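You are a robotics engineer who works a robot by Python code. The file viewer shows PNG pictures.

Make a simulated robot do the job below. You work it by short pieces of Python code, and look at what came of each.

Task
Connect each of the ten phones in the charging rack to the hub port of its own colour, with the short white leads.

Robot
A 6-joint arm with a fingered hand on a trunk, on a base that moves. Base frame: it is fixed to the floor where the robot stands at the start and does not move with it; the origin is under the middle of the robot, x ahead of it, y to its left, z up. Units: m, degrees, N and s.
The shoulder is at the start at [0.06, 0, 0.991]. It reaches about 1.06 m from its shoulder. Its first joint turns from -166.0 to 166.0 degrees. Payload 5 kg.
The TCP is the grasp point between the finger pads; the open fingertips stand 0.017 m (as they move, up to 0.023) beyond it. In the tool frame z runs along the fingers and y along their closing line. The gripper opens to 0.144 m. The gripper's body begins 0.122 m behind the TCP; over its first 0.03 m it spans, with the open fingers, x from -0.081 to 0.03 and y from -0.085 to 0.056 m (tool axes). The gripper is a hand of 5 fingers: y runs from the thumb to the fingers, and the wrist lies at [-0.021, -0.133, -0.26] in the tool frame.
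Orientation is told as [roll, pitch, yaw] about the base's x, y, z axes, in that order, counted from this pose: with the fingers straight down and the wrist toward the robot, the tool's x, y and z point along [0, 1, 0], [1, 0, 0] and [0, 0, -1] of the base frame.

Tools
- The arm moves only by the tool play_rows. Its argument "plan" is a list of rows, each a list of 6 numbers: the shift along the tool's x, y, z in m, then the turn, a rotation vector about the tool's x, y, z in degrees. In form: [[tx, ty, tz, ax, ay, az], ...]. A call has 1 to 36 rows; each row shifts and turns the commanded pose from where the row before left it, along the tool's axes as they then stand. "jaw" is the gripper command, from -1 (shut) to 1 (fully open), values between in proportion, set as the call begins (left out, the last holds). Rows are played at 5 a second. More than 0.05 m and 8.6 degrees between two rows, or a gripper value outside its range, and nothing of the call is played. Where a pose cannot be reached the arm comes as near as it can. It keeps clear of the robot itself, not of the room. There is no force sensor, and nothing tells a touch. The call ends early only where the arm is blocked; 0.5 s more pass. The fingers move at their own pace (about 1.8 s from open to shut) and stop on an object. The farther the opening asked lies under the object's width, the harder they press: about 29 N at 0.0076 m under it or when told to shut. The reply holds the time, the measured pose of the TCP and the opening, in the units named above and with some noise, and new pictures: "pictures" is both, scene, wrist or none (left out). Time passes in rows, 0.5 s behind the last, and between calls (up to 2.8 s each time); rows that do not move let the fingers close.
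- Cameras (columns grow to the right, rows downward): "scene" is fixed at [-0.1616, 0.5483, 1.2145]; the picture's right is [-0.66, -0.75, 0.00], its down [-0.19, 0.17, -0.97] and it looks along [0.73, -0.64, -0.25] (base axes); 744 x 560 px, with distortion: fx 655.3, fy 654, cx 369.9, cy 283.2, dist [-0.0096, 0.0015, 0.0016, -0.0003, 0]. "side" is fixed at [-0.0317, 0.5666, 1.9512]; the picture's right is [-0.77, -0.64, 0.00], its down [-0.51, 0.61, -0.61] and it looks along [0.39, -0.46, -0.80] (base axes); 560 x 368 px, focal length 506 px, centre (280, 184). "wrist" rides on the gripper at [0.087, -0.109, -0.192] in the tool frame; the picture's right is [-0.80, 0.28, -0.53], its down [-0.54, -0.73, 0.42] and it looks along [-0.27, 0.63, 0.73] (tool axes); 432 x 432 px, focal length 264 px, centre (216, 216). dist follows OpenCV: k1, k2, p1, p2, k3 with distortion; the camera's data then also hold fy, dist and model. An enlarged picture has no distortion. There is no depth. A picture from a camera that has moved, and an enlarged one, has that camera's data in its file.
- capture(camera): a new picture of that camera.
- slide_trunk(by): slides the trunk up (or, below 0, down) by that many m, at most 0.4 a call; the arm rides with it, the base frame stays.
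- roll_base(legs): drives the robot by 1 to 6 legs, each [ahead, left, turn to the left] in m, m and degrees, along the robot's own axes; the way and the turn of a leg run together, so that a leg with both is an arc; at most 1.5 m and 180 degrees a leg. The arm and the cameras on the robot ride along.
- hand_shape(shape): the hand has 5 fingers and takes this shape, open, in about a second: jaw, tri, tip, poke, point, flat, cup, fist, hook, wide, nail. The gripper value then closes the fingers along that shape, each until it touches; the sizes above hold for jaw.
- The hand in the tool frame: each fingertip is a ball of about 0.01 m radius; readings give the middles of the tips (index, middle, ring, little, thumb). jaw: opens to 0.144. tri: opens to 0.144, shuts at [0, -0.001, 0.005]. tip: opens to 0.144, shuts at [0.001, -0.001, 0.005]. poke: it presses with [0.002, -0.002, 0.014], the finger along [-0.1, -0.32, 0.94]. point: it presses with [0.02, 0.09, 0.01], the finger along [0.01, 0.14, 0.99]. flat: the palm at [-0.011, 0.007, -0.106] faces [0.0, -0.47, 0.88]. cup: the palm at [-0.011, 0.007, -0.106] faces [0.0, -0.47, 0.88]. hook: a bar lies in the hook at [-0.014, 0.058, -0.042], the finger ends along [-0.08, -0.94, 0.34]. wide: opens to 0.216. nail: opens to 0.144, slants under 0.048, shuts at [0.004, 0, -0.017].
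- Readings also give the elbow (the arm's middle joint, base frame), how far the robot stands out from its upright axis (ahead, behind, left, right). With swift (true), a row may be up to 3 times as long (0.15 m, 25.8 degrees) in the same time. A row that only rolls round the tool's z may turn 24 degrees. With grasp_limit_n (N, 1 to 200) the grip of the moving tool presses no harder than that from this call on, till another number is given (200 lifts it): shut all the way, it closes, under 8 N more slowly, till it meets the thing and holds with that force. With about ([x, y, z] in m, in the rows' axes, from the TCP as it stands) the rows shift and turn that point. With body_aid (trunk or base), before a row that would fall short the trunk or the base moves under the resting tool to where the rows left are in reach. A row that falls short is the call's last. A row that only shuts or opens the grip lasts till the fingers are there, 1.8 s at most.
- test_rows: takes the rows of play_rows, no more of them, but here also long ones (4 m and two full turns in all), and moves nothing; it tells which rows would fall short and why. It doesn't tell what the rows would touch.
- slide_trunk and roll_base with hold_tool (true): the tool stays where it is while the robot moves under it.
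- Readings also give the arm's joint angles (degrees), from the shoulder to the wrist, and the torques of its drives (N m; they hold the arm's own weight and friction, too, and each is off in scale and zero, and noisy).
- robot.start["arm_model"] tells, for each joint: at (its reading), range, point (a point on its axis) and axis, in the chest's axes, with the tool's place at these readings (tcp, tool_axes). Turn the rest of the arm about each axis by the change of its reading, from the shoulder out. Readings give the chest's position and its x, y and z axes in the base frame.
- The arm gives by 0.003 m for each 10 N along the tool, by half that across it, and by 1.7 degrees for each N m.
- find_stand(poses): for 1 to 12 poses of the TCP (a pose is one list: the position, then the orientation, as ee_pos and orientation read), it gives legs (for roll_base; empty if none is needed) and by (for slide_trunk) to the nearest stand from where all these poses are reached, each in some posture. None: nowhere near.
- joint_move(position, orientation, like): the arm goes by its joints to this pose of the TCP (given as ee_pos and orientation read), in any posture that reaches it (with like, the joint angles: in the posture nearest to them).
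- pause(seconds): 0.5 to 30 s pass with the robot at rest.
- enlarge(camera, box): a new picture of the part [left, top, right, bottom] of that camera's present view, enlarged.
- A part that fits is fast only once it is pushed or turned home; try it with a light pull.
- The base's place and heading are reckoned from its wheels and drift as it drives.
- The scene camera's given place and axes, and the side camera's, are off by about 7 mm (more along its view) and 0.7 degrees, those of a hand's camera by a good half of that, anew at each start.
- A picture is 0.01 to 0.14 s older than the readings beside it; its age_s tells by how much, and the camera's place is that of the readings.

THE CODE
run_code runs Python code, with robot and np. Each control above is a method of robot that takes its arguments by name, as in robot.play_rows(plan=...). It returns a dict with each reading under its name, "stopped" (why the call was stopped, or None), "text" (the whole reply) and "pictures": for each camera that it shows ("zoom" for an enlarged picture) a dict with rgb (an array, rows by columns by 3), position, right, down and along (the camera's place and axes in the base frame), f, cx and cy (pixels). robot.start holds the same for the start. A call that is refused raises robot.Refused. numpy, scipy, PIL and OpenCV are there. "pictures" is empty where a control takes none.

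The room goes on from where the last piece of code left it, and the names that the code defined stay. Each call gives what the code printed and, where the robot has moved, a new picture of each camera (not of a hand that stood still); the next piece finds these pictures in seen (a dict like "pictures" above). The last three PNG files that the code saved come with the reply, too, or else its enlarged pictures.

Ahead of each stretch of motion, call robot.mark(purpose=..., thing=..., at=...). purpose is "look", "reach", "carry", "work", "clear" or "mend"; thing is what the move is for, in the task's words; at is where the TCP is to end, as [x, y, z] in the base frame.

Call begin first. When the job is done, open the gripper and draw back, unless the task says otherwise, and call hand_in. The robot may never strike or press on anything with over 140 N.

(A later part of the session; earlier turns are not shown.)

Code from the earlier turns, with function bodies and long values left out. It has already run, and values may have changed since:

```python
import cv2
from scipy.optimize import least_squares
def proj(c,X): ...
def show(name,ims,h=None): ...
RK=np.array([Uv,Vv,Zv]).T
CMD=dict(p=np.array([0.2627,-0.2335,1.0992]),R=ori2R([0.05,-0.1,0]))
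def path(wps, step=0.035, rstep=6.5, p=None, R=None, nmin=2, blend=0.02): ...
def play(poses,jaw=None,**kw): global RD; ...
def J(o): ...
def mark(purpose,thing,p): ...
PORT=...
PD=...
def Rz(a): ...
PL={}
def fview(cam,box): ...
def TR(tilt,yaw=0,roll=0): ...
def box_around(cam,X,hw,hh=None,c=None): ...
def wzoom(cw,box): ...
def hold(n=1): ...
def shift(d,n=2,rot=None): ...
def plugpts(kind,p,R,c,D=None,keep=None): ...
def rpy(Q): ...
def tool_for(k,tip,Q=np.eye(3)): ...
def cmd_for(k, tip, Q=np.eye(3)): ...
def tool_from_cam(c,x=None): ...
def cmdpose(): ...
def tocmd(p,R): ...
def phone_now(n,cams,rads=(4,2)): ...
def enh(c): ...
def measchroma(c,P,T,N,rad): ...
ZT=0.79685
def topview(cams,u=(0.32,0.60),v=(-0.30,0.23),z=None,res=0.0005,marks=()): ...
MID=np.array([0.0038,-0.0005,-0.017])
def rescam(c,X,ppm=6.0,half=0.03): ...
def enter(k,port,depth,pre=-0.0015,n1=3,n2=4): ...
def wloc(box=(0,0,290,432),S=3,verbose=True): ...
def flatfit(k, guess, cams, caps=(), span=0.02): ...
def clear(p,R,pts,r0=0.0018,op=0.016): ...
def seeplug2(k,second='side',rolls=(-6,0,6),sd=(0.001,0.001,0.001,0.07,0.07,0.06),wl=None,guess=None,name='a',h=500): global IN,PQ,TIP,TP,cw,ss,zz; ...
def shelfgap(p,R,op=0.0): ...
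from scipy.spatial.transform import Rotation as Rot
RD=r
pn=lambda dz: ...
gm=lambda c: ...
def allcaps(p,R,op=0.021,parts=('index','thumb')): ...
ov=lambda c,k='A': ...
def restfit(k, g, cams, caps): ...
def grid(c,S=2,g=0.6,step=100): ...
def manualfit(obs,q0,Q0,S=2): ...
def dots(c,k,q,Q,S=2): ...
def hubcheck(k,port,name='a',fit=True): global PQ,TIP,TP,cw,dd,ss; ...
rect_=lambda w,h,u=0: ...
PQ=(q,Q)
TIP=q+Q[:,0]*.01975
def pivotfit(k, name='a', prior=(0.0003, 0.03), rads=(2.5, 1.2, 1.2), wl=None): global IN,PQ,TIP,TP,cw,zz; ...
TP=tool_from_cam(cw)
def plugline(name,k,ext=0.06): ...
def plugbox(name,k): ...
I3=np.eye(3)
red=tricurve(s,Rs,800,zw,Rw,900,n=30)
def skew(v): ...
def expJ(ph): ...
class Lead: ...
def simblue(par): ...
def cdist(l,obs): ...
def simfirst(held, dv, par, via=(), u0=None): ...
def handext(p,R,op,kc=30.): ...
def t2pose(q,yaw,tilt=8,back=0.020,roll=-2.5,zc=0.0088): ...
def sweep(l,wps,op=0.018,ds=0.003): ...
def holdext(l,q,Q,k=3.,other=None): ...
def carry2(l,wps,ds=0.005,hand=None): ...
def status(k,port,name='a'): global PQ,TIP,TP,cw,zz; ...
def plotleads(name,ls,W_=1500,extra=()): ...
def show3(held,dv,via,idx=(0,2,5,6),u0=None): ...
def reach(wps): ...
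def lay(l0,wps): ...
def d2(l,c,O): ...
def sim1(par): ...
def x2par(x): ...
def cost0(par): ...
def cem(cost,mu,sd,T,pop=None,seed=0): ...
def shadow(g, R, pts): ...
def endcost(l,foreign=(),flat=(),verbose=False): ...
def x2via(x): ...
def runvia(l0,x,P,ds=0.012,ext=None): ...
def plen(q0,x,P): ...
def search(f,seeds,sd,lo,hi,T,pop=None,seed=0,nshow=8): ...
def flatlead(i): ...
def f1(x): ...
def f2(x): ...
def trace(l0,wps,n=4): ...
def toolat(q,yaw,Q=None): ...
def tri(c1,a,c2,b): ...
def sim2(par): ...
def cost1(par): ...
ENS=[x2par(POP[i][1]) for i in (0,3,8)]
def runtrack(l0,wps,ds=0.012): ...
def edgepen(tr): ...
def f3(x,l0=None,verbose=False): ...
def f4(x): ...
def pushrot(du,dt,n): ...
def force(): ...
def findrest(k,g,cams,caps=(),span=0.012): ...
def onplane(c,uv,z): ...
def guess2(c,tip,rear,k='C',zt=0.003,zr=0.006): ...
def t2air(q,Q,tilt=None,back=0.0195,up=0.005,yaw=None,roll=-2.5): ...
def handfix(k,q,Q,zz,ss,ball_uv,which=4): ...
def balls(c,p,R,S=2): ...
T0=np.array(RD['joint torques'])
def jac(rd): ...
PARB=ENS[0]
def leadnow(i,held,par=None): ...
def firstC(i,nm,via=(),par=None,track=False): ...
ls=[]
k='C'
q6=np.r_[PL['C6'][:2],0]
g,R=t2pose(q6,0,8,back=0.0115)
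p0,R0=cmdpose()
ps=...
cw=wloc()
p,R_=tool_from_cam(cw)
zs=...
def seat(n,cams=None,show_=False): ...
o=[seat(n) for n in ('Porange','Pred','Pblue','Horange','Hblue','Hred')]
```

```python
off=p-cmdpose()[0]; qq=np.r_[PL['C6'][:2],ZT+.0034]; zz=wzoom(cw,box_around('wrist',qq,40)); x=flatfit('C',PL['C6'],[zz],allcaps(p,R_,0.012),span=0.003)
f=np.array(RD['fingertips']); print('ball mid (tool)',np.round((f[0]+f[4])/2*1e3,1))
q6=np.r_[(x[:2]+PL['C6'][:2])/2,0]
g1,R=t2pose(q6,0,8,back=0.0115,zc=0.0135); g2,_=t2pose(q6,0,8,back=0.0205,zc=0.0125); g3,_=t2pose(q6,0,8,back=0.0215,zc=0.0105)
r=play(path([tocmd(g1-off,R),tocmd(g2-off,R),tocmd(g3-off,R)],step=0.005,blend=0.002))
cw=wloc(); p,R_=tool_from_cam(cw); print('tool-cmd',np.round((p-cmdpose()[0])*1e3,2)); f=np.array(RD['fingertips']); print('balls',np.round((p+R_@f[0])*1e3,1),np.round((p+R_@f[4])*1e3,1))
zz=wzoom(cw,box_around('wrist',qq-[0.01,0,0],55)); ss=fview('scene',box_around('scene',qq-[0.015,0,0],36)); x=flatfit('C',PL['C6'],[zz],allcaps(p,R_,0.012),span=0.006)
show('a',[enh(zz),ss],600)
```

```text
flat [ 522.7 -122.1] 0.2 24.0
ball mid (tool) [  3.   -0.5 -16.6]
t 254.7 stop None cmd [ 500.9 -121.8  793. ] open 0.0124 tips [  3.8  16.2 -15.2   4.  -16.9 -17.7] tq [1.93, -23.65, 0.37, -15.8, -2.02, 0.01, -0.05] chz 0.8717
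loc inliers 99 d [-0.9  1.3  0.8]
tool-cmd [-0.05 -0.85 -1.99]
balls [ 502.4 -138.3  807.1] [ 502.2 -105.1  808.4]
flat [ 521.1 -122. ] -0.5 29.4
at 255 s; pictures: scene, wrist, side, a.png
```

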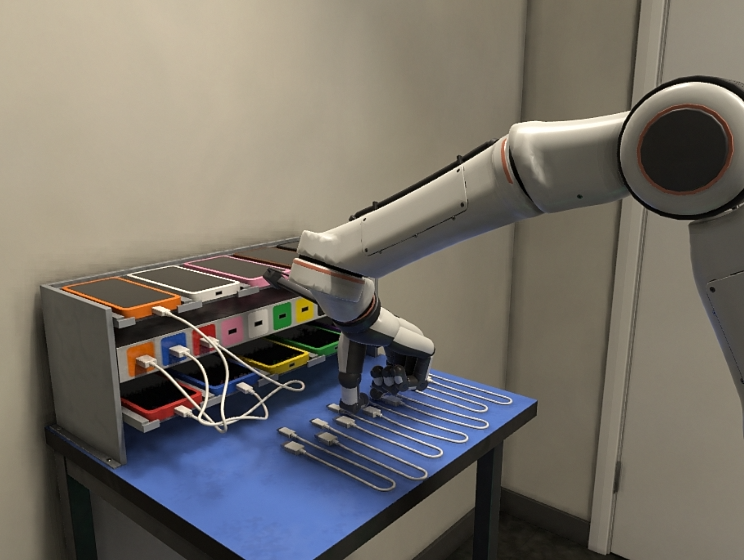

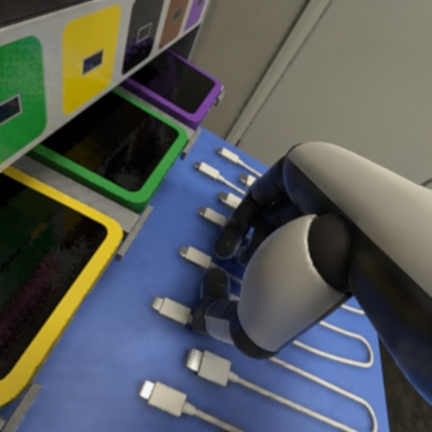

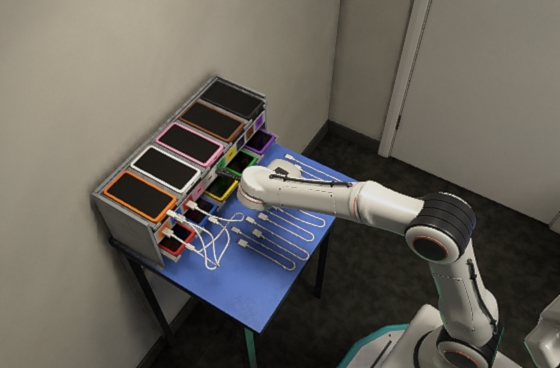

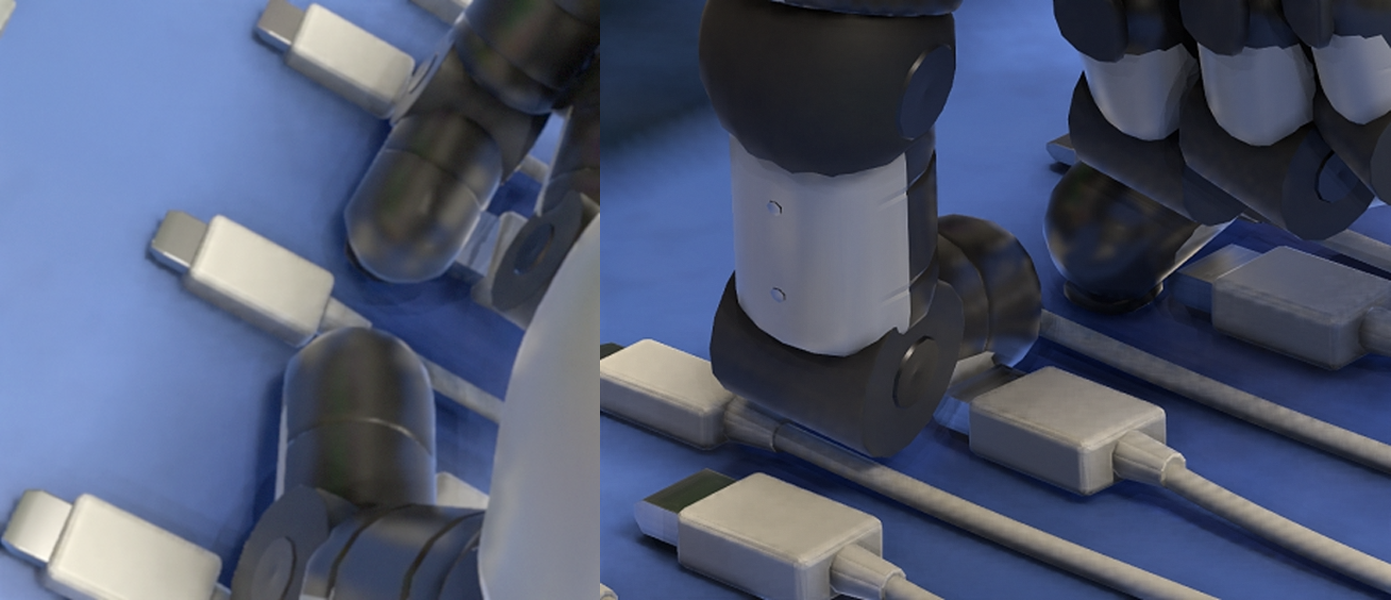

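```python
port=PORT['Ppurple']
r=play(hold(2),jaw=-1,grasp_limit_n=10)
mark('carry','purple lead, phone plug',tocmd(port-[0.04,0,0.01],TR(8))[0])
IN=(np.array([0.0238,-0.001,-0.006]),TR(15).T@Rot.from_euler('xyz',[2,-6,0],degrees=True).as_matrix()); IN_C=IN
g,R=cmdpose(); v1=(np.array([0.522,-0.185,0.858]),22)
r=play(path([tocmd(g+[0,0,0.016],R),tocmd(*toolat(*v1))],step=0.016,rstep=5,blend=0.006))
seeplug2(k,'scene',wl=wloc((0,0,330,330)),sd=(0.001,0.002,0.0015,0.1,0.12,0.12),rolls=(-10,0,10))
```

```text
t 255.8 stop None cmd [ 500.9 -121.8  793. ] open 0.0028 tips [  5.    8.4 -18.3   3.2 -12.6 -19.3] tq [0.76, -24.31, -0.03, -16.77, -2.31, -0.3, -0.03] chz 0.8716
t 258.4 stop None cmd [ 501.6 -194.7  848.4] open 0.0003 tips [  5.1   6.6 -16.9   3.4 -11.2 -18. ] tq [1.56, -23.19, 0.16, -18.99, -2.05, -1.0, 0.04] chz 0.8716
loc inliers 132 d [0.  0.3 0.1]
   [ 519.99 -186.01  854.02] [ 1.7 -2.2 20.8] 31.4 -0.21
   [ 520.04 -186.1   853.92] [ 2.2 -3.  21.8] 30.8 -0.13
   [ 520.05 -186.1   854.01] [ 1.2 -2.2 21.4] 30.4 -0.13
  ref [ 520.02 -186.07  853.99] [ 1.4 -2.4 21.6] du -0.17 n [62, 53] med 0.19 sd [0.05 0.04 0.04 0.27 0.24 0.22]
in hand [23.81 -0.6  -5.36] [ 3.6 -8.  -0.5] tip [ 536.18 -179.67  854.73] tool-cmd [-2.18 -0.71 -3.54]
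balls in plug frame [-19.9  -6.8   9.6] [-21.9  11.    9.4]
at 258 s; pictures: scene, wrist, side, a.png
```

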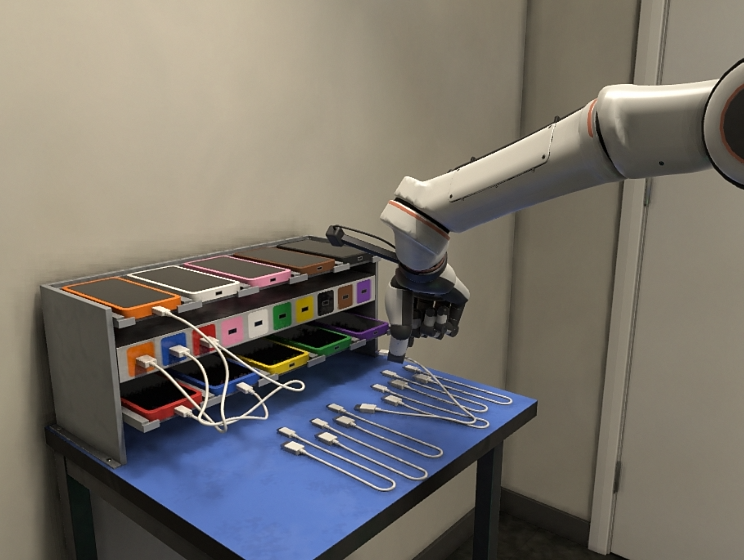

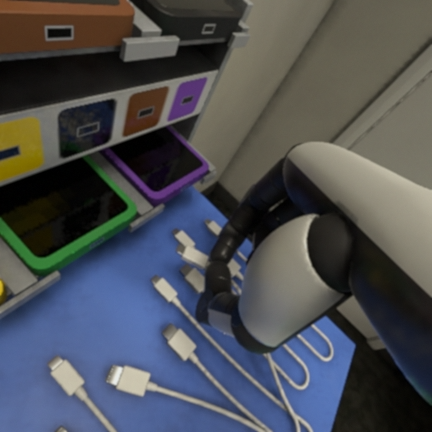

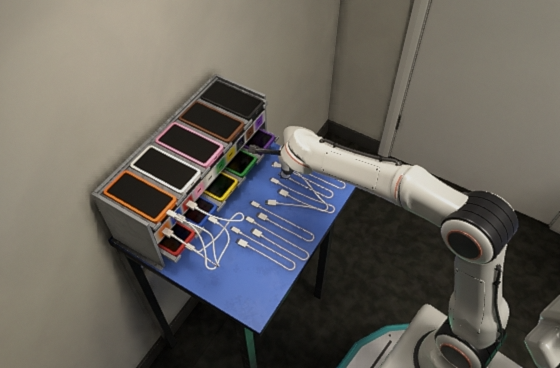

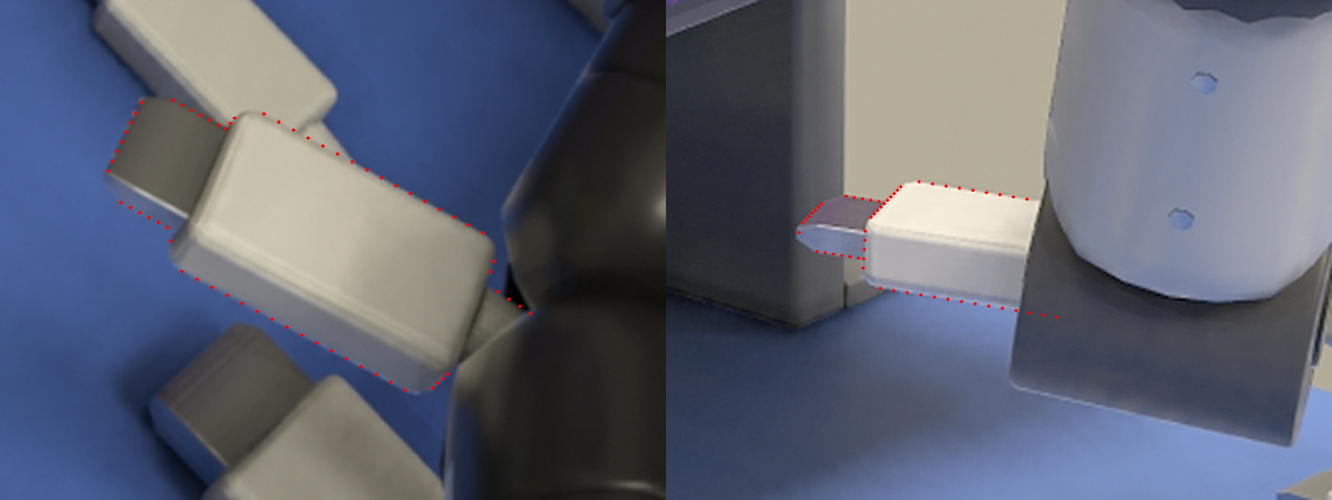

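```python
def toport(k,nm,pre=-0.012,via=()):
    global IN,port,PHN
    port=PORT[nm].copy()
    play(path(list(via)+[cmd_for(k,port+[pre,0,0])],step=0.022,rstep=6.3,blend=0.01))
    IN=pivotfit(k,rads=(5,2,1.2),prior=(0.0003,0.08))
    if nm[0]=='P':
        PHN=phone_now(nm,[wzoom(cw,box_around('wrist',port+[0.02,0,0],80))]); print('phone (wrist)',np.round(PHN*[1e3,1e3,57.3],2)); port=port+np.r_[PHN[:2],0]
    print('tip-port',np.round((TIP-port)*1e3,2),'in hand',np.round(IN[0]*1e3,2),rpy(TR(15)@IN[1]),RD['joint angles'])
toport('C','Ppurple')
ss=fview('scene',box_around('scene',PQ[0]+[0.01,0,0],22)); show('b',[dots(ss,k,*PQ)],600)
```

```text
t 259.8 stop None cmd [ 523.4 -225.1  861.3] open 0.0003 tips [  5.1   6.6 -16.9   3.4 -10.8 -17.2] tq [0.44, -27.33, 0.64, -18.7, -2.34, -0.96, -0.01] chz 0.8716
loc inliers 102 d [-2.6  0.2  0.1]
slide 0.08 side -0.26 pivot 0.5 roll -1.2 n 50 med 0.17 n dir [ 0.   -0.84  0.54] tip [ 562.5  -223.48  865.57] [-0.7 -0.6  0.1] tool-cmd [-1.29  0.05 -4.14]
phone (wrist) [-0.04  0.02 -0.09]
tip-port [-10.85   0.94  -0.26] in hand [23.88 -0.69 -5.3 ] [ 2.5 -8.3 -0.9] [1.2, 21.2, 0.0, 85.1, -64.6, 77.3, 76.1]
at 260 s; pictures: scene, wrist, side, a.png, b.png
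```

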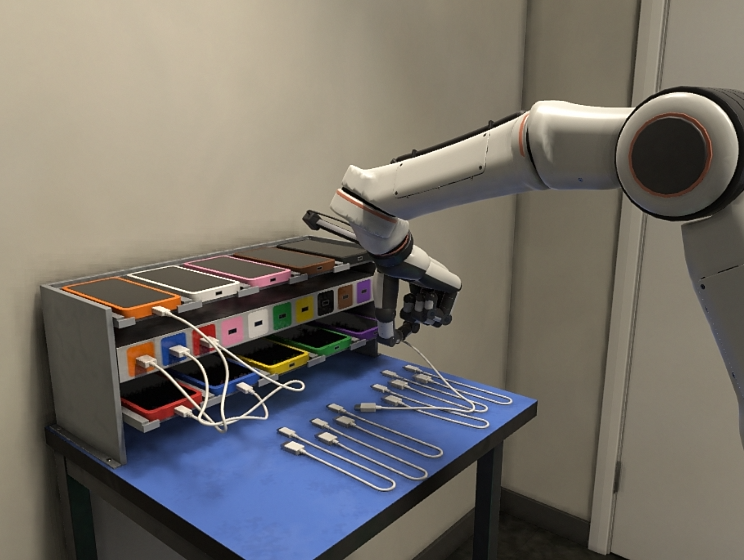

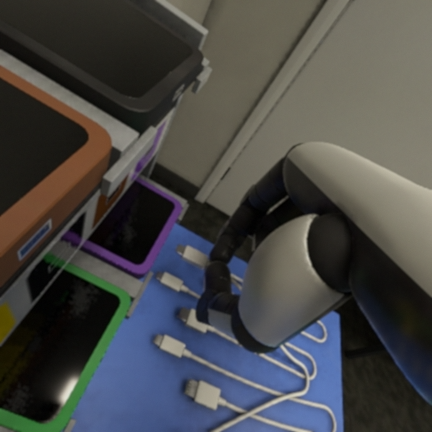

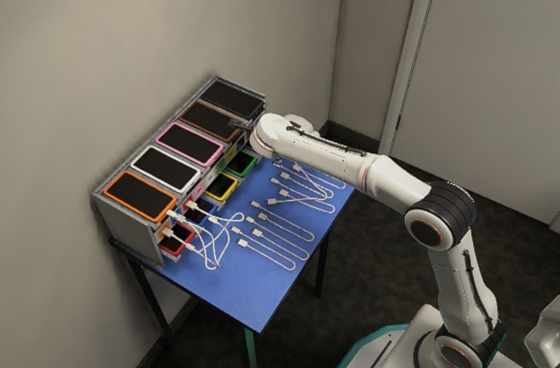

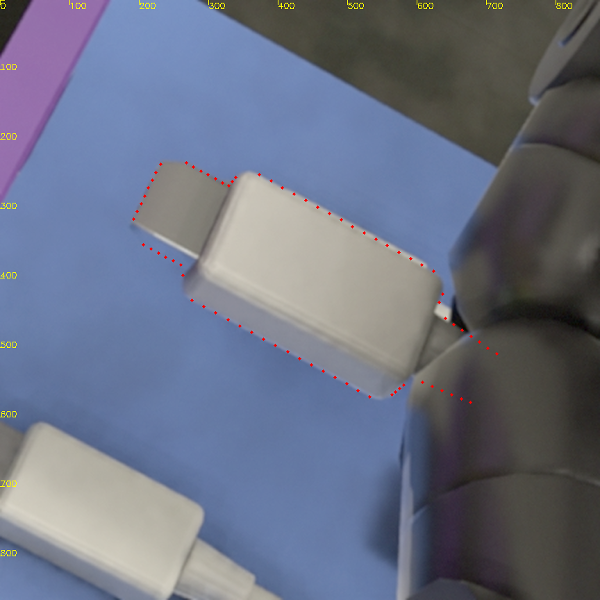

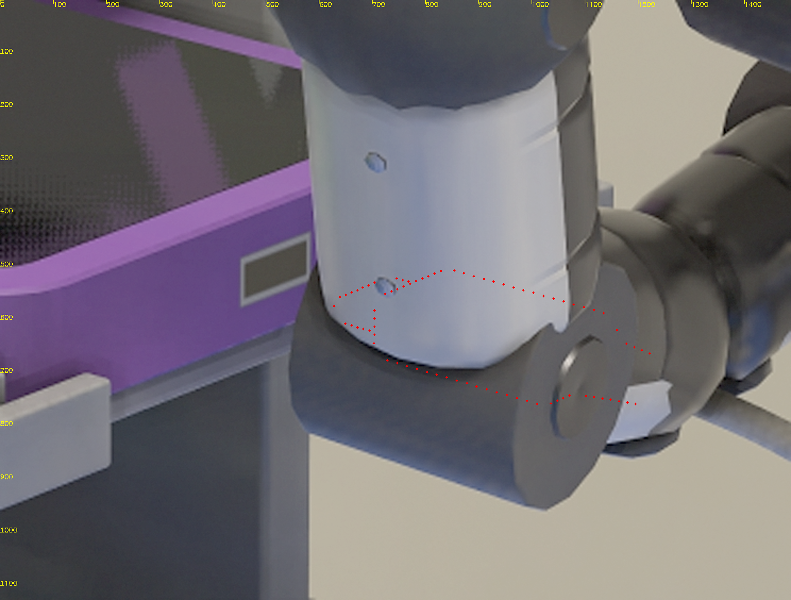

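```python
def force():
    j=jac(RD)[:,0]; w=np.array([0,0,0,.15,1,1,1]); d=np.array(RD['joint torques'])-T0
    return round(float((w*j)@d/((w*j)@j)),1)
def status(k,port,name='a'):
    global TP,PQ,TIP
    pivotfit(k,name,rads=(5,2,1.2)); print('tip-port',np.round((TIP-port)*1e3,2),'F',force())
    return (TIP-port)[0]
mark('work','purple lead, phone plug',cmd_for(k,port+[0.0064,0,0])[0])
T0=np.array(RD['joint torques'])
r=play(enter(k,port,0.0035,pre=-0.002)); dp=status(k,port,'b')
if dp>0.0012 and force()<6:
    r=play(shift([0.0095,0,0],n=5)); status(k,port)
```

```text
t 261.7 stop None cmd [ 537.7 -225.8  862. ] open 0.0003 tips [  5.1   6.6 -16.9   3.4 -10.8 -17.2] tq [-0.27, -28.82, -0.49, -19.15, -2.25, -1.57, 0.21] chz 0.8716
loc inliers 59 d [-1.8  0.1 -0.2]
slide -0.60 side 0.14 pivot -1.0 roll 0.2 n 51 med 0.1 n dir [ 0.   -0.85  0.53] tip [ 575.08 -224.78  865.9 ] [0.1 0.9 0.9] tool-cmd [-2.56 -0.82 -3.53]
tip-port [ 1.73 -0.36  0.07] F 2.7
t 263.0 stop None cmd [ 547.3 -225.8  861.9] open 0.0003 tips [  4.8   7.6 -15.2   2.1 -11.1 -17.8] tq [-2.65, -28.76, 0.33, -21.63, -2.17, -3.34, 0.44] chz 0.8717
loc inliers 40 d [-1.4 -0.2  0.6]
slide -0.78 side 0.32 pivot -2.7 roll 4.2 n 35 med 0.1 n dir [ 0.   -0.85  0.52] tip [ 580.92 -224.56  865.4 ] [4.3 2.  2.1] tool-cmd [-6.09 -1.2  -3.37]
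tip-port [ 7.57 -0.14 -0.44] F 11.3
at 263 s; pictures: scene, wrist, side, b.png, a.png
```

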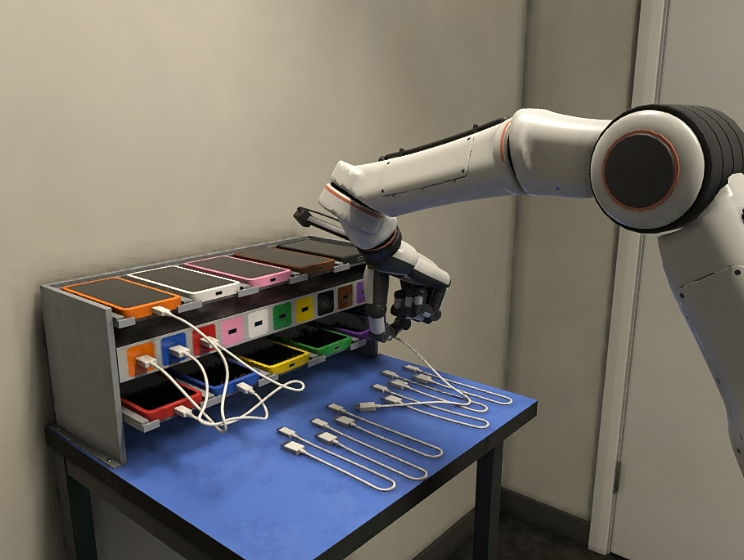

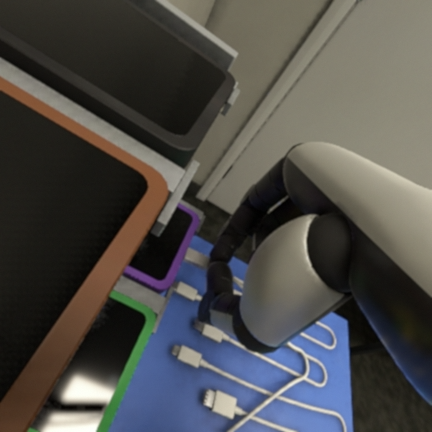

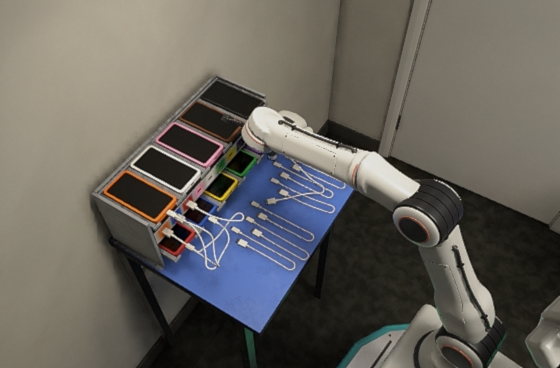

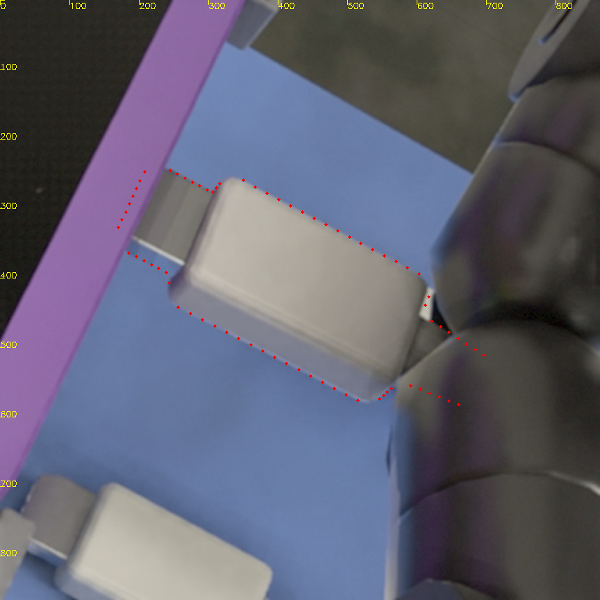

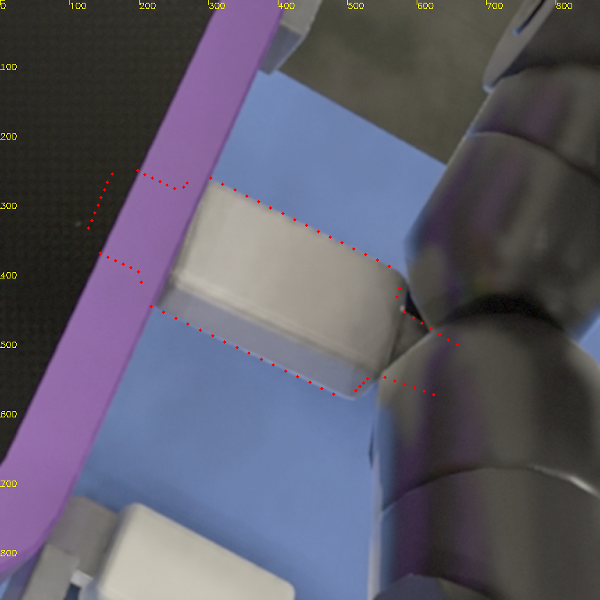

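```python
r=play(shift([-0.0072,0,0],n=3)); status(k,port)
qq=np.array([0.485,-0.099,ZT+.004]); ss=fview('scene',box_around('scene',qq,30)); dd=fview('side',box_around('side',qq,22))
x=flatfit('A',[0.485,-0.099,0.85],[ss,dd],span=0.014); qA,QA=restfit('A',[x[0],x[1],x[2],0,0],[ss,dd],())
show('b',[dots(ss,'A',qA,QA),dots(dd,'A',qA,QA)],450)
s=fview('scene',[300,320,540,501]); d=fview('side',[230,140,380,239]); show('c',topview([s,d],u=(0.32,0.58),v=(-0.30,0.06),res=0.0005))
```

```text
t 264.0 stop None cmd [ 540.  -225.8  861.9] open 0.0003 tips [  4.9   7.5 -16.7   2.6 -10.4 -16.7] tq [2.25, -28.35, 0.56, -18.35, -2.61, -0.4, -0.11] chz 0.8703
loc inliers 52 d [-2.5  0.2 -0.3]
slide -0.20 side 0.10 pivot -0.9 roll 5.6 n 40 med 0.14 n dir [ 0.   -0.85  0.53] tip [ 580.1  -224.24  866.09] [5.5 0.5 0.7] tool-cmd [-0.21 -0.21 -3.58]
tip-port [6.75 0.18 0.26] F -2.4
flat [ 490.5 -105.8] 46.6 70.0
rest [ 489.7 -104.7  801.8] [ 2.2  3.6 43.7] 68.5
at 264 s; pictures: scene, wrist, side, a.png, b.png, c.png
```

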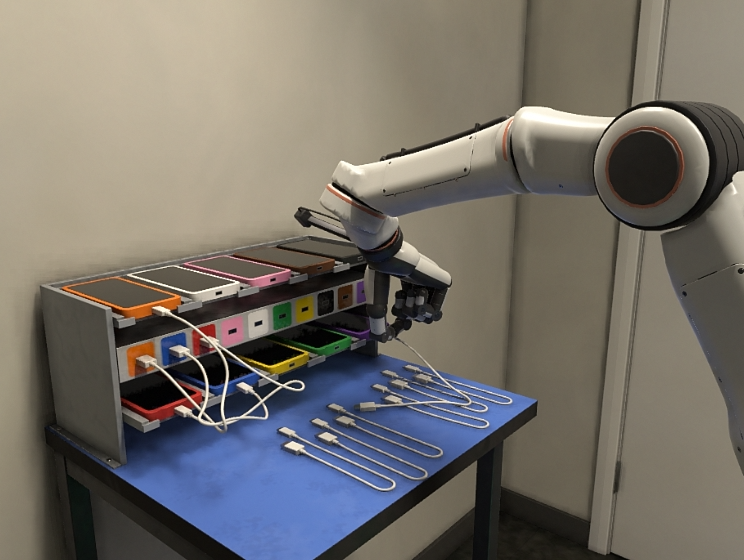

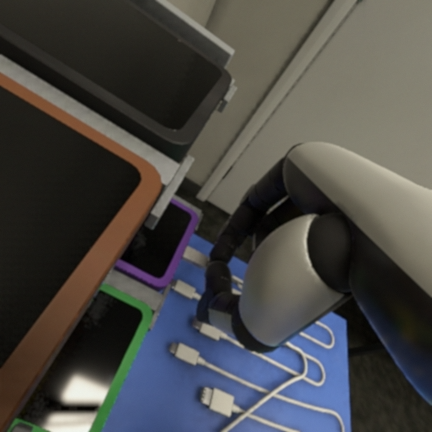

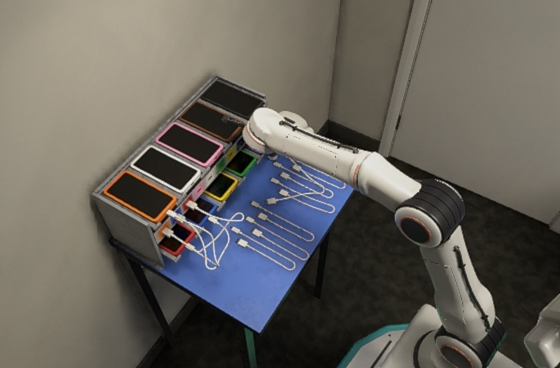

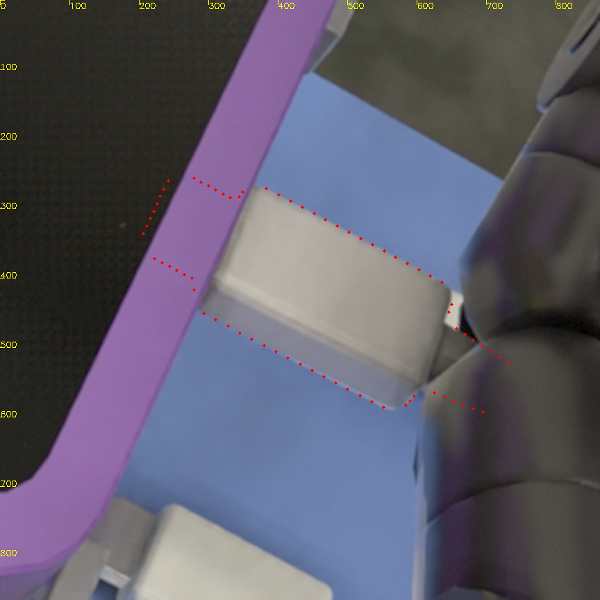

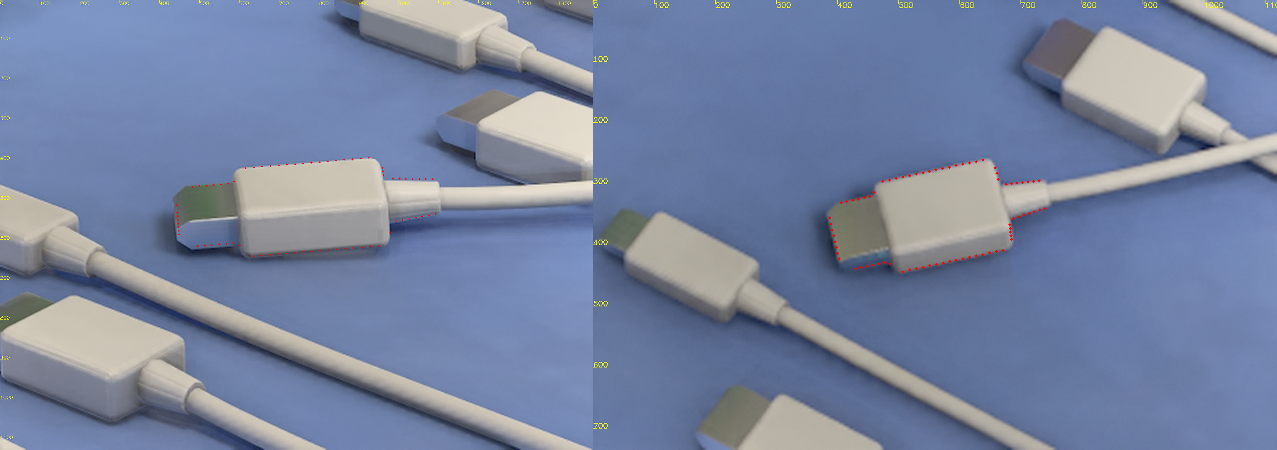

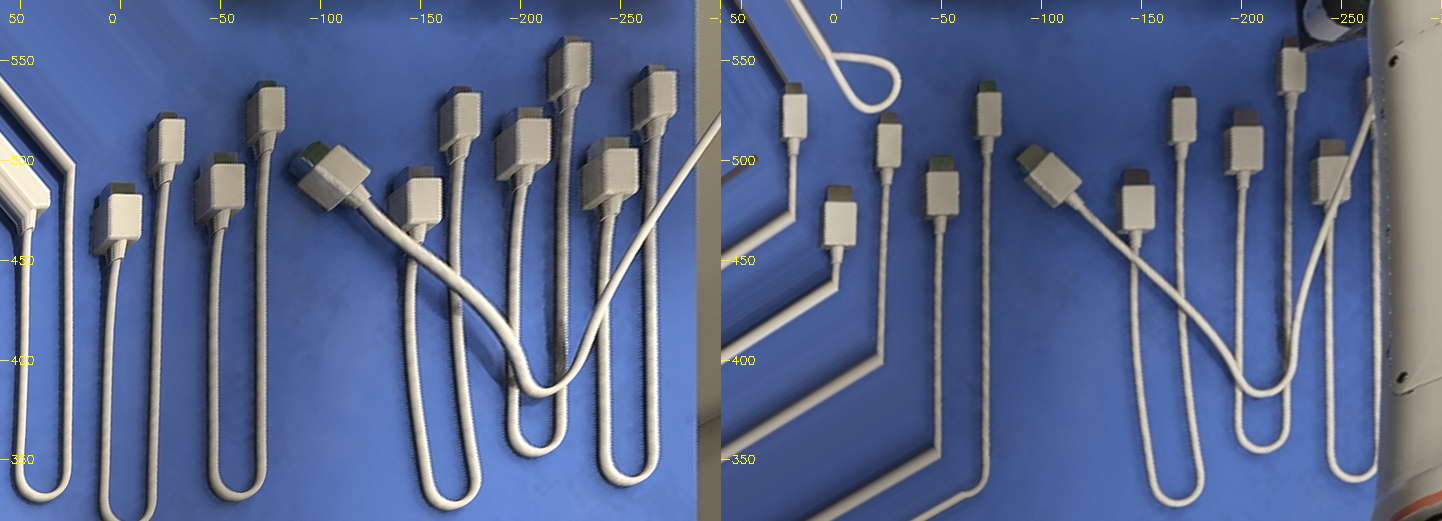

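```python
def boxof(k,x,z=None):
    D=PD[k]; P=[[a,b,2*D['h']] for a in np.linspace(-.011,.011,9) for b in np.linspace(-D['w'],D['w'],5)]+[[a,b,D['h']+D['mh']] for a in np.linspace(.011,.011+D['ml'],4) for b in np.linspace(-D['mw'],D['mw'],4)]+[[a,0,D['h']+.0025] for a in np.linspace(-.019,-.011,4)]+[[a,0,.0036] for a in np.linspace(-.12,-.02,30)]
    return np.r_[x[:2],ZT]+np.array(P)@Rz(x[2]).T
def refit(nm,span=0.008):
    qq=np.r_[PL[nm][:2],ZT+.004]; a=fview('scene',box_around('scene',qq,30)); b=fview('side',box_around('side',qq,22)); PL[nm]=flatfit(nm[0],PL[nm],[a,b],span=span); return PL[nm]
PL['A7']=np.array([0.476,-0.147,0.0]); refit('A7'); refit('C7',0.004)
k='A'; g,R=t2air(qA,QA,8,back=0.0205,up=0.005); g=g+R[:,1]*-0.0015
print(np.round((g+R@MID)*1e3,1),[{a:b for a,b in clear(g,R,boxof(n[0],PL[n]),0,op=0.010).items() if b<8} for n in ('A7','C7','C5')])
OFF=np.array([-0.0012,-0.0005,-0.0032]); p0,R0=cmdpose()
mark('reach','purple lead, hub plug',tocmd(g,R)[0])
r=play(hold(2)+path([tocmd(p0+[-0.004,0,0.02],R0),tocmd(np.array([0.505,-0.17,0.885]),TR(8,22,-2.5)),tocmd(g-OFF+[0,0,0.045],R),tocmd(g-OFF+[0,0,0.014],R)],step=0.026,blend=0.01),jaw=J(0.010))
def lookpre(k,q,Q,box=(60,0,400,330),op=0.01,fit=True):
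    global cw,zz,ss,OFF,TP
    cw=wloc(box); p,R_=tool_from_cam(cw); TP=(p,R_); OFF=p-cmdpose()[0]; print('tool-cmd',np.round(OFF*1e3,2))
    zz=wzoom(cw,box_around('wrist',q,45)); ss=fview('scene',box_around('scene',q,34)); e=np.radians(rpy(Q))
    if fit: q,Q=restfit(k,[q[0],q[1],e[2],e[1],e[0]],[zz,ss],allcaps(p,R_,op))
    show('a',[dots(zz,k,q,Q),dots(ss,k,q,Q)],560); return q,Q
qA,QA=lookpre(k,qA,QA)
```

```text
flat [ 475.4 -146.8] 0.1 73.7
flat [ 519.8 -170.5] -1.4 84.0
[ 473.9 -117.8  808.1] [{'index': -2.1}, {}, {'thumb': 7.5}]
t 268.1 stop None cmd [ 474.9 -119.2  808. ] open 0.0112 tips [  4.   16.1 -15.7   3.1 -17.3 -17.7] tq [1.17, -20.52, 0.01, -19.01, -1.0, -1.48, 0.07] chz 0.871
loc inliers 187 d [ 0.7 -1.5  2.5]
tool-cmd [-2.23 -0.75 -2.08]
rest [ 489.5 -104.8  802.2] [ 2.6  5.2 43. ] 50.2
at 268 s; pictures: scene, wrist, side, a.png
```

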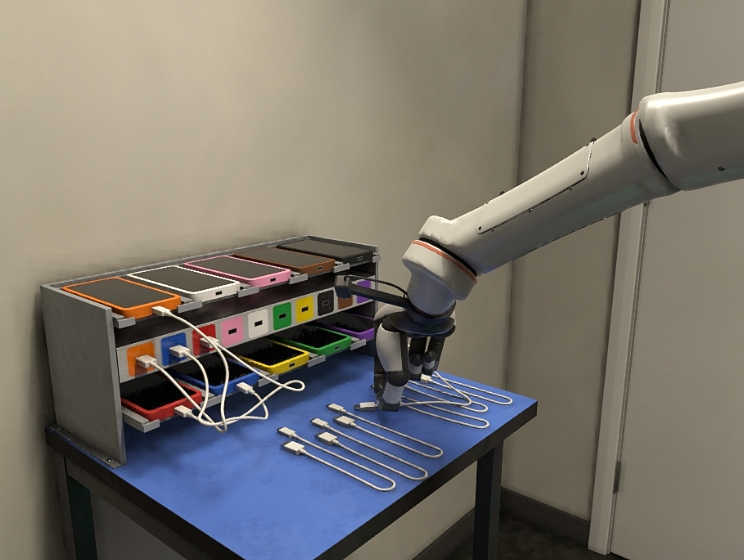

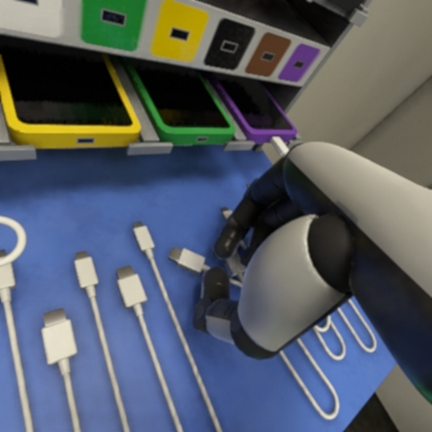

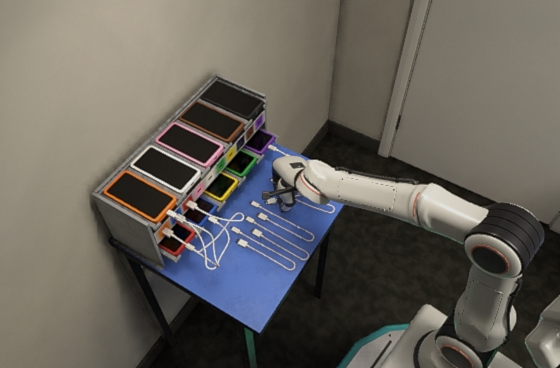

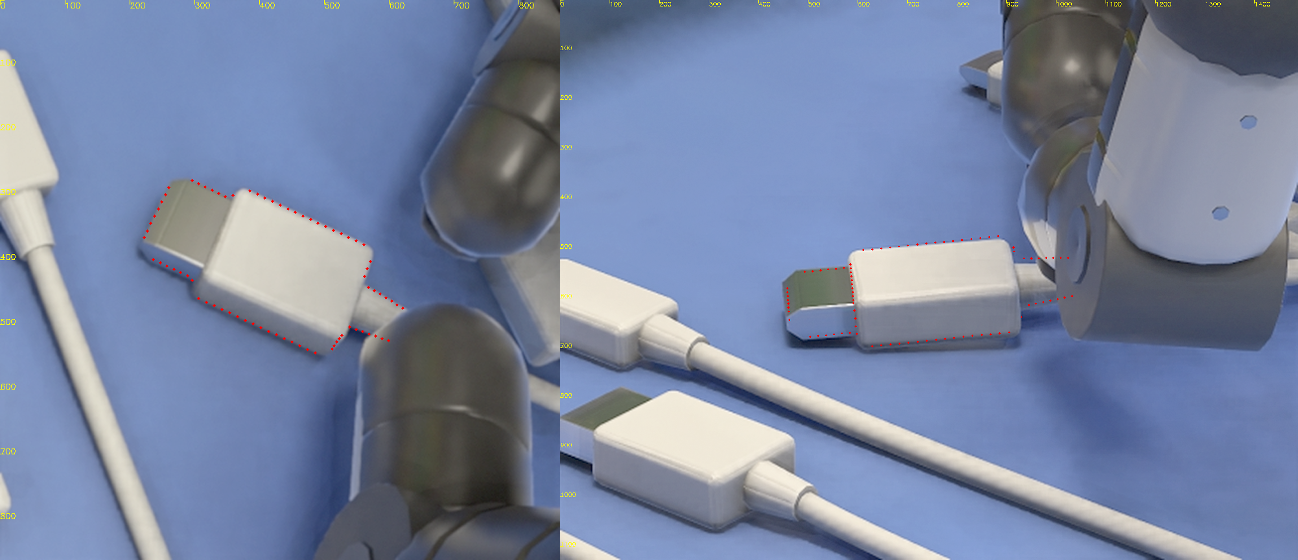

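```python
g,R=t2pose(qA,43.5,8,back=0.020,zc=0.0108); g=g-R[:,1]*0.0025
r=play(path([tocmd(g-OFF+[0,0,0.005]-R[:,1]*0.0008,R),tocmd(g-OFF,R)],step=0.005,blend=0.002))
r=play(hold(2),jaw=-1,grasp_limit_n=10)
port=PORT['Hpurple']; mark('carry','purple lead, hub plug',tocmd(port-[0.04,0,0.01],TR(10))[0])
IN=(np.array([0.0245,-0.002,-0.0064]),TR(15).T@Rot.from_euler('xyz',[1,-4,3],degrees=True).as_matrix()); IN_A=IN
g,R=cmdpose(); v1=(np.array([0.52,-0.19,0.915]),24)
r=play(path([tocmd(g+[0,0,0.02],R),tocmd(*toolat([0.49,-0.13,0.88],36)),tocmd(*toolat(*v1))],step=0.022,rstep=5,blend=0.008))
seeplug2(k,'scene',wl=wloc((0,0,330,330)),sd=(0.001,0.002,0.0015,0.08,0.12,0.12),rolls=(-6,0,6))
```

```text
t 269.4 stop None cmd [ 475.4 -117.8  792.3] open 0.0115 tips [  4.   16.1 -15.7   3.4 -15.6 -18.4] tq [1.75, -18.04, -0.1, -16.55, -1.09, -0.94, -0.03] chz 0.8711
t 270.5 stop None cmd [ 475.4 -117.8  792.3] open 0.0003 tips [  5.1   8.  -16.3   3.2 -11.  -19.2] tq [1.22, -18.54, 0.41, -17.51, -1.19, -1.16, 0.04] chz 0.871
t 272.6 stop None cmd [ 499.5 -200.3  904.1] open 0.0 tips [  4.5   8.7 -16.2   2.9  -9.5 -18.5] tq [0.85, -23.21, 0.6, -19.64, -1.81, -1.57, 0.02] chz 0.871
loc inliers 141 d [-1.7 -1.2  1.7]
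   [ 520.1  -194.77  910.55] [-2.3 -1.5 19.6] 30.5 0.21
   [ 520.08 -194.6   910.62] [-2.6 -1.7 19.6] 30.4 0.17
   [ 520.07 -194.62  910.62] [-2.5 -1.7 19.4] 30.2 0.19
  ref [ 520.19 -194.72  910.58] [-2.3 -1.5 19.8] du 0.3 n [68, 57] med 0.33 sd [0.04 0.04 0.03 0.18 0.17 0.18]
in hand [25.35  0.76 -4.59] [-1.1 -5.  -1.6] tip [ 538.76 -188.02  911.11] tool-cmd [-1.8  -2.62 -3.07]
balls in plug frame [-22.3  -8.7   7.6] [-24.8   9.4  10. ]
at 273 s; pictures: scene, wrist, side, a.png
```

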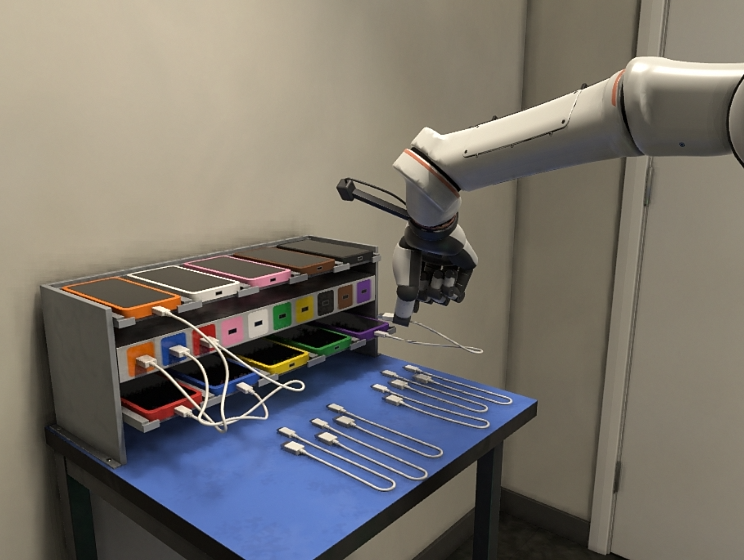

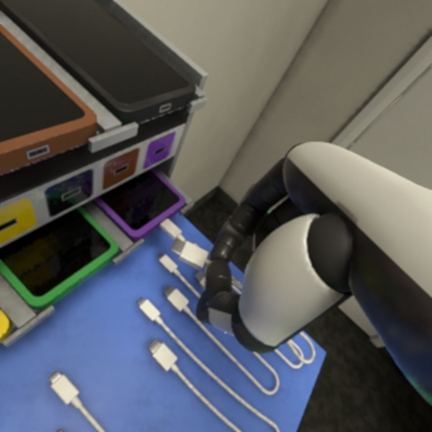

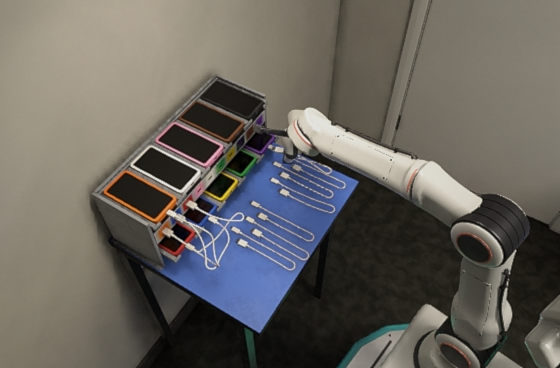

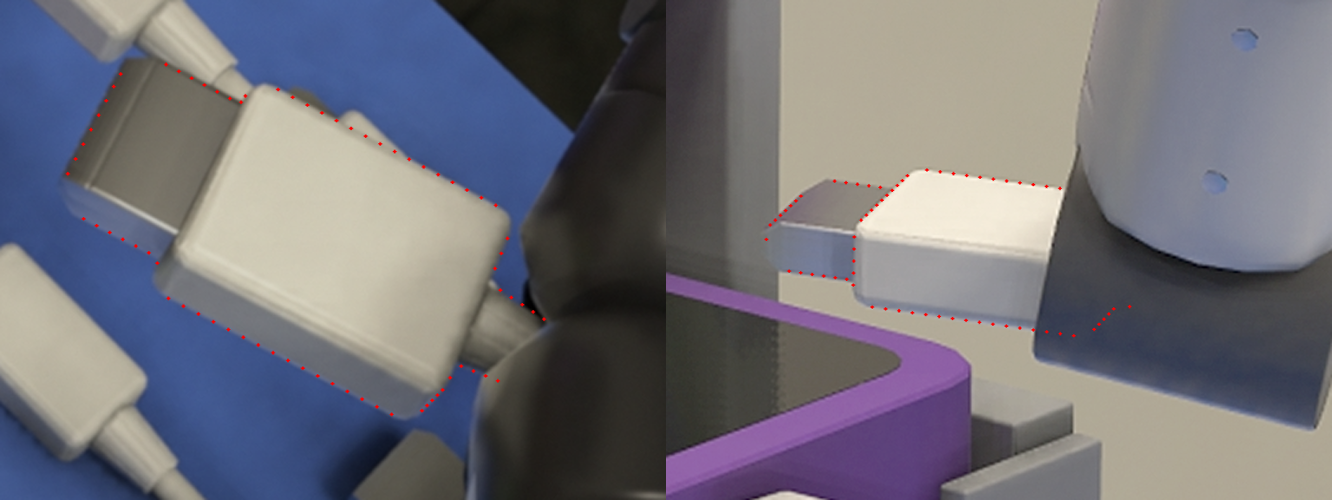

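```python
print(shelfgap(*tool_for('A',port+[0.0107,0,0])))
toport('A','Hpurple',pre=-0.015)
ss=fview('scene',box_around('scene',PQ[0]+[0.01,0,0],22)); show('b',[dots(ss,k,*PQ)],600)
```

```text
{'index': 4.8, 'thumb': 14.4, 'middle': 29.6, 'ring': 55.8, 'little': 79.0, 'palm': 23.0}
t 273.9 stop None cmd [ 559.2 -240.6  919.1] open 0.0 tips [  4.5   7.  -16.4   2.9  -9.5 -18.5] tq [0.89, -29.97, 0.02, -19.02, -2.07, -1.26, 0.01] chz 0.8715
loc inliers 43 d [-2.4 -1.   1.6]
slide 0.19 side -0.09 pivot 0.7 roll -8.5 n 60 med 0.32 n dir [-0.01 -0.88  0.47] tip [ 602.05 -243.41  925.09] [-8.2 -0.7 -0.8] tool-cmd [-1.17 -1.97 -3.42]
tip-port [-13.85   0.12   0.09] in hand [25.55  0.88 -4.64] [-9.6 -5.3 -2.1] [4.6, 25.0, 0.0, 70.4, -58.0, 82.2, 64.3]
at 274 s; pictures: scene, wrist, side, a.png, b.png
```

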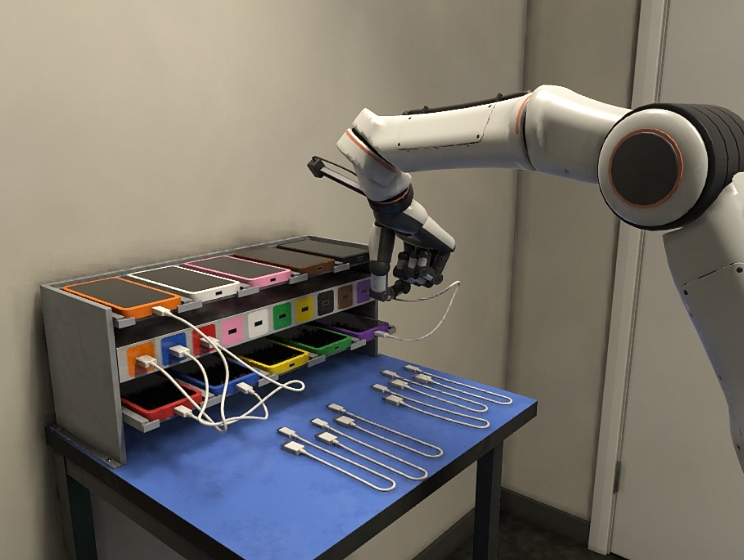

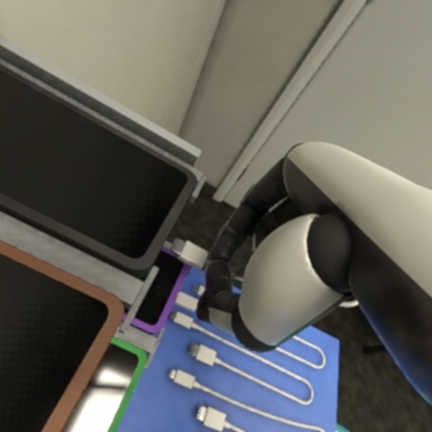

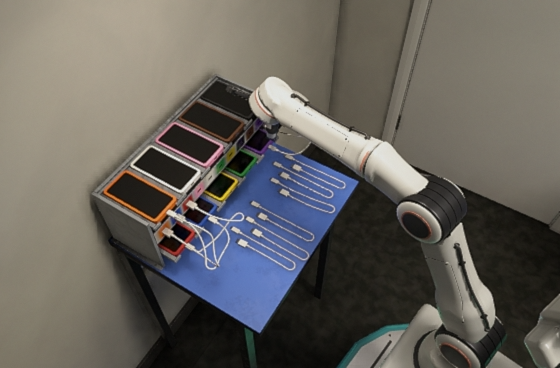

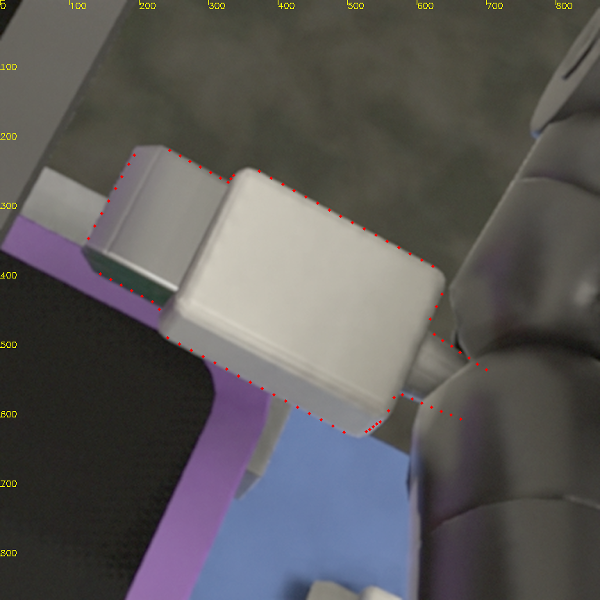

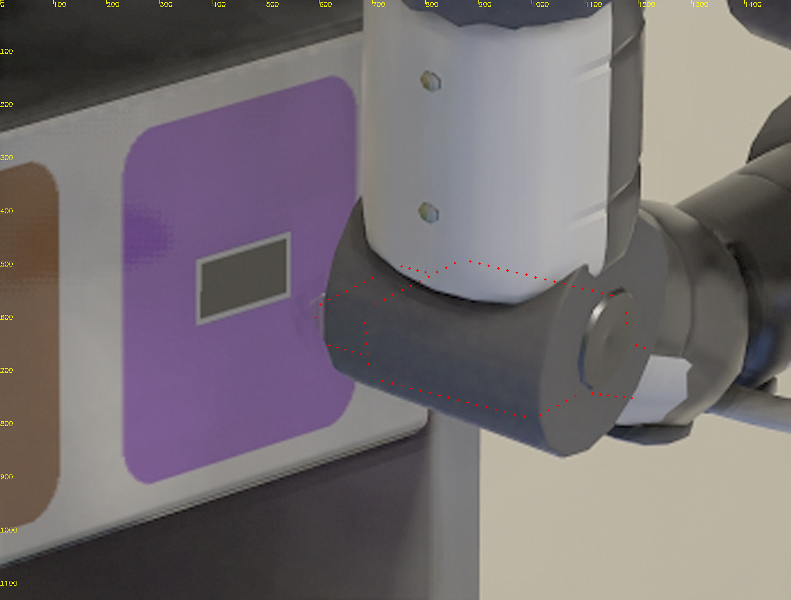

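```python
ss=fview('scene',box_around('scene',TIP,8)); im=grid(ss,2); q,Q=PQ; D=PD['A']; L=D['l']+D['ml']
for a,w,h,col in ((L,D['mw']-.0007,D['mh']-.0007,(255,0,0)),(L-.0015,D['mw'],D['mh'],(0,255,0))):
    P=q+np.array([[a,w,h],[a,-w,h],[a,-w,-h],[a,w,-h]])@Q.T; cv2.polylines(im,[(proj(ss,P)*2+.5).astype(np.int32)],True,col,1)
P=port+np.array([[0,.0065,.00285],[0,-.0065,.00285],[0,-.0065,-.00285],[0,.0065,-.00285]]); cv2.polylines(im,[(proj(ss,P)*2+.5).astype(np.int32)],True,(255,255,0),1)
show('a',[im],800); print(D)
```

```text
{'l': 0.01103, 'w': 0.00804, 'h': 0.00405, 'r': 0.0016, 'ml': np.float64(0.008717535222195812), 'mw': np.float64(0.005994984588286349), 'mh': np.float64(0.002222109524197592), 'c1': np.float64(0.003209210366137656), 'c2': np.float64(0.0024265091478868693), 'cl': 0.008, 'ch': np.float64(0.0010443817979612453)}
at 274 s; pictures: a.png
```

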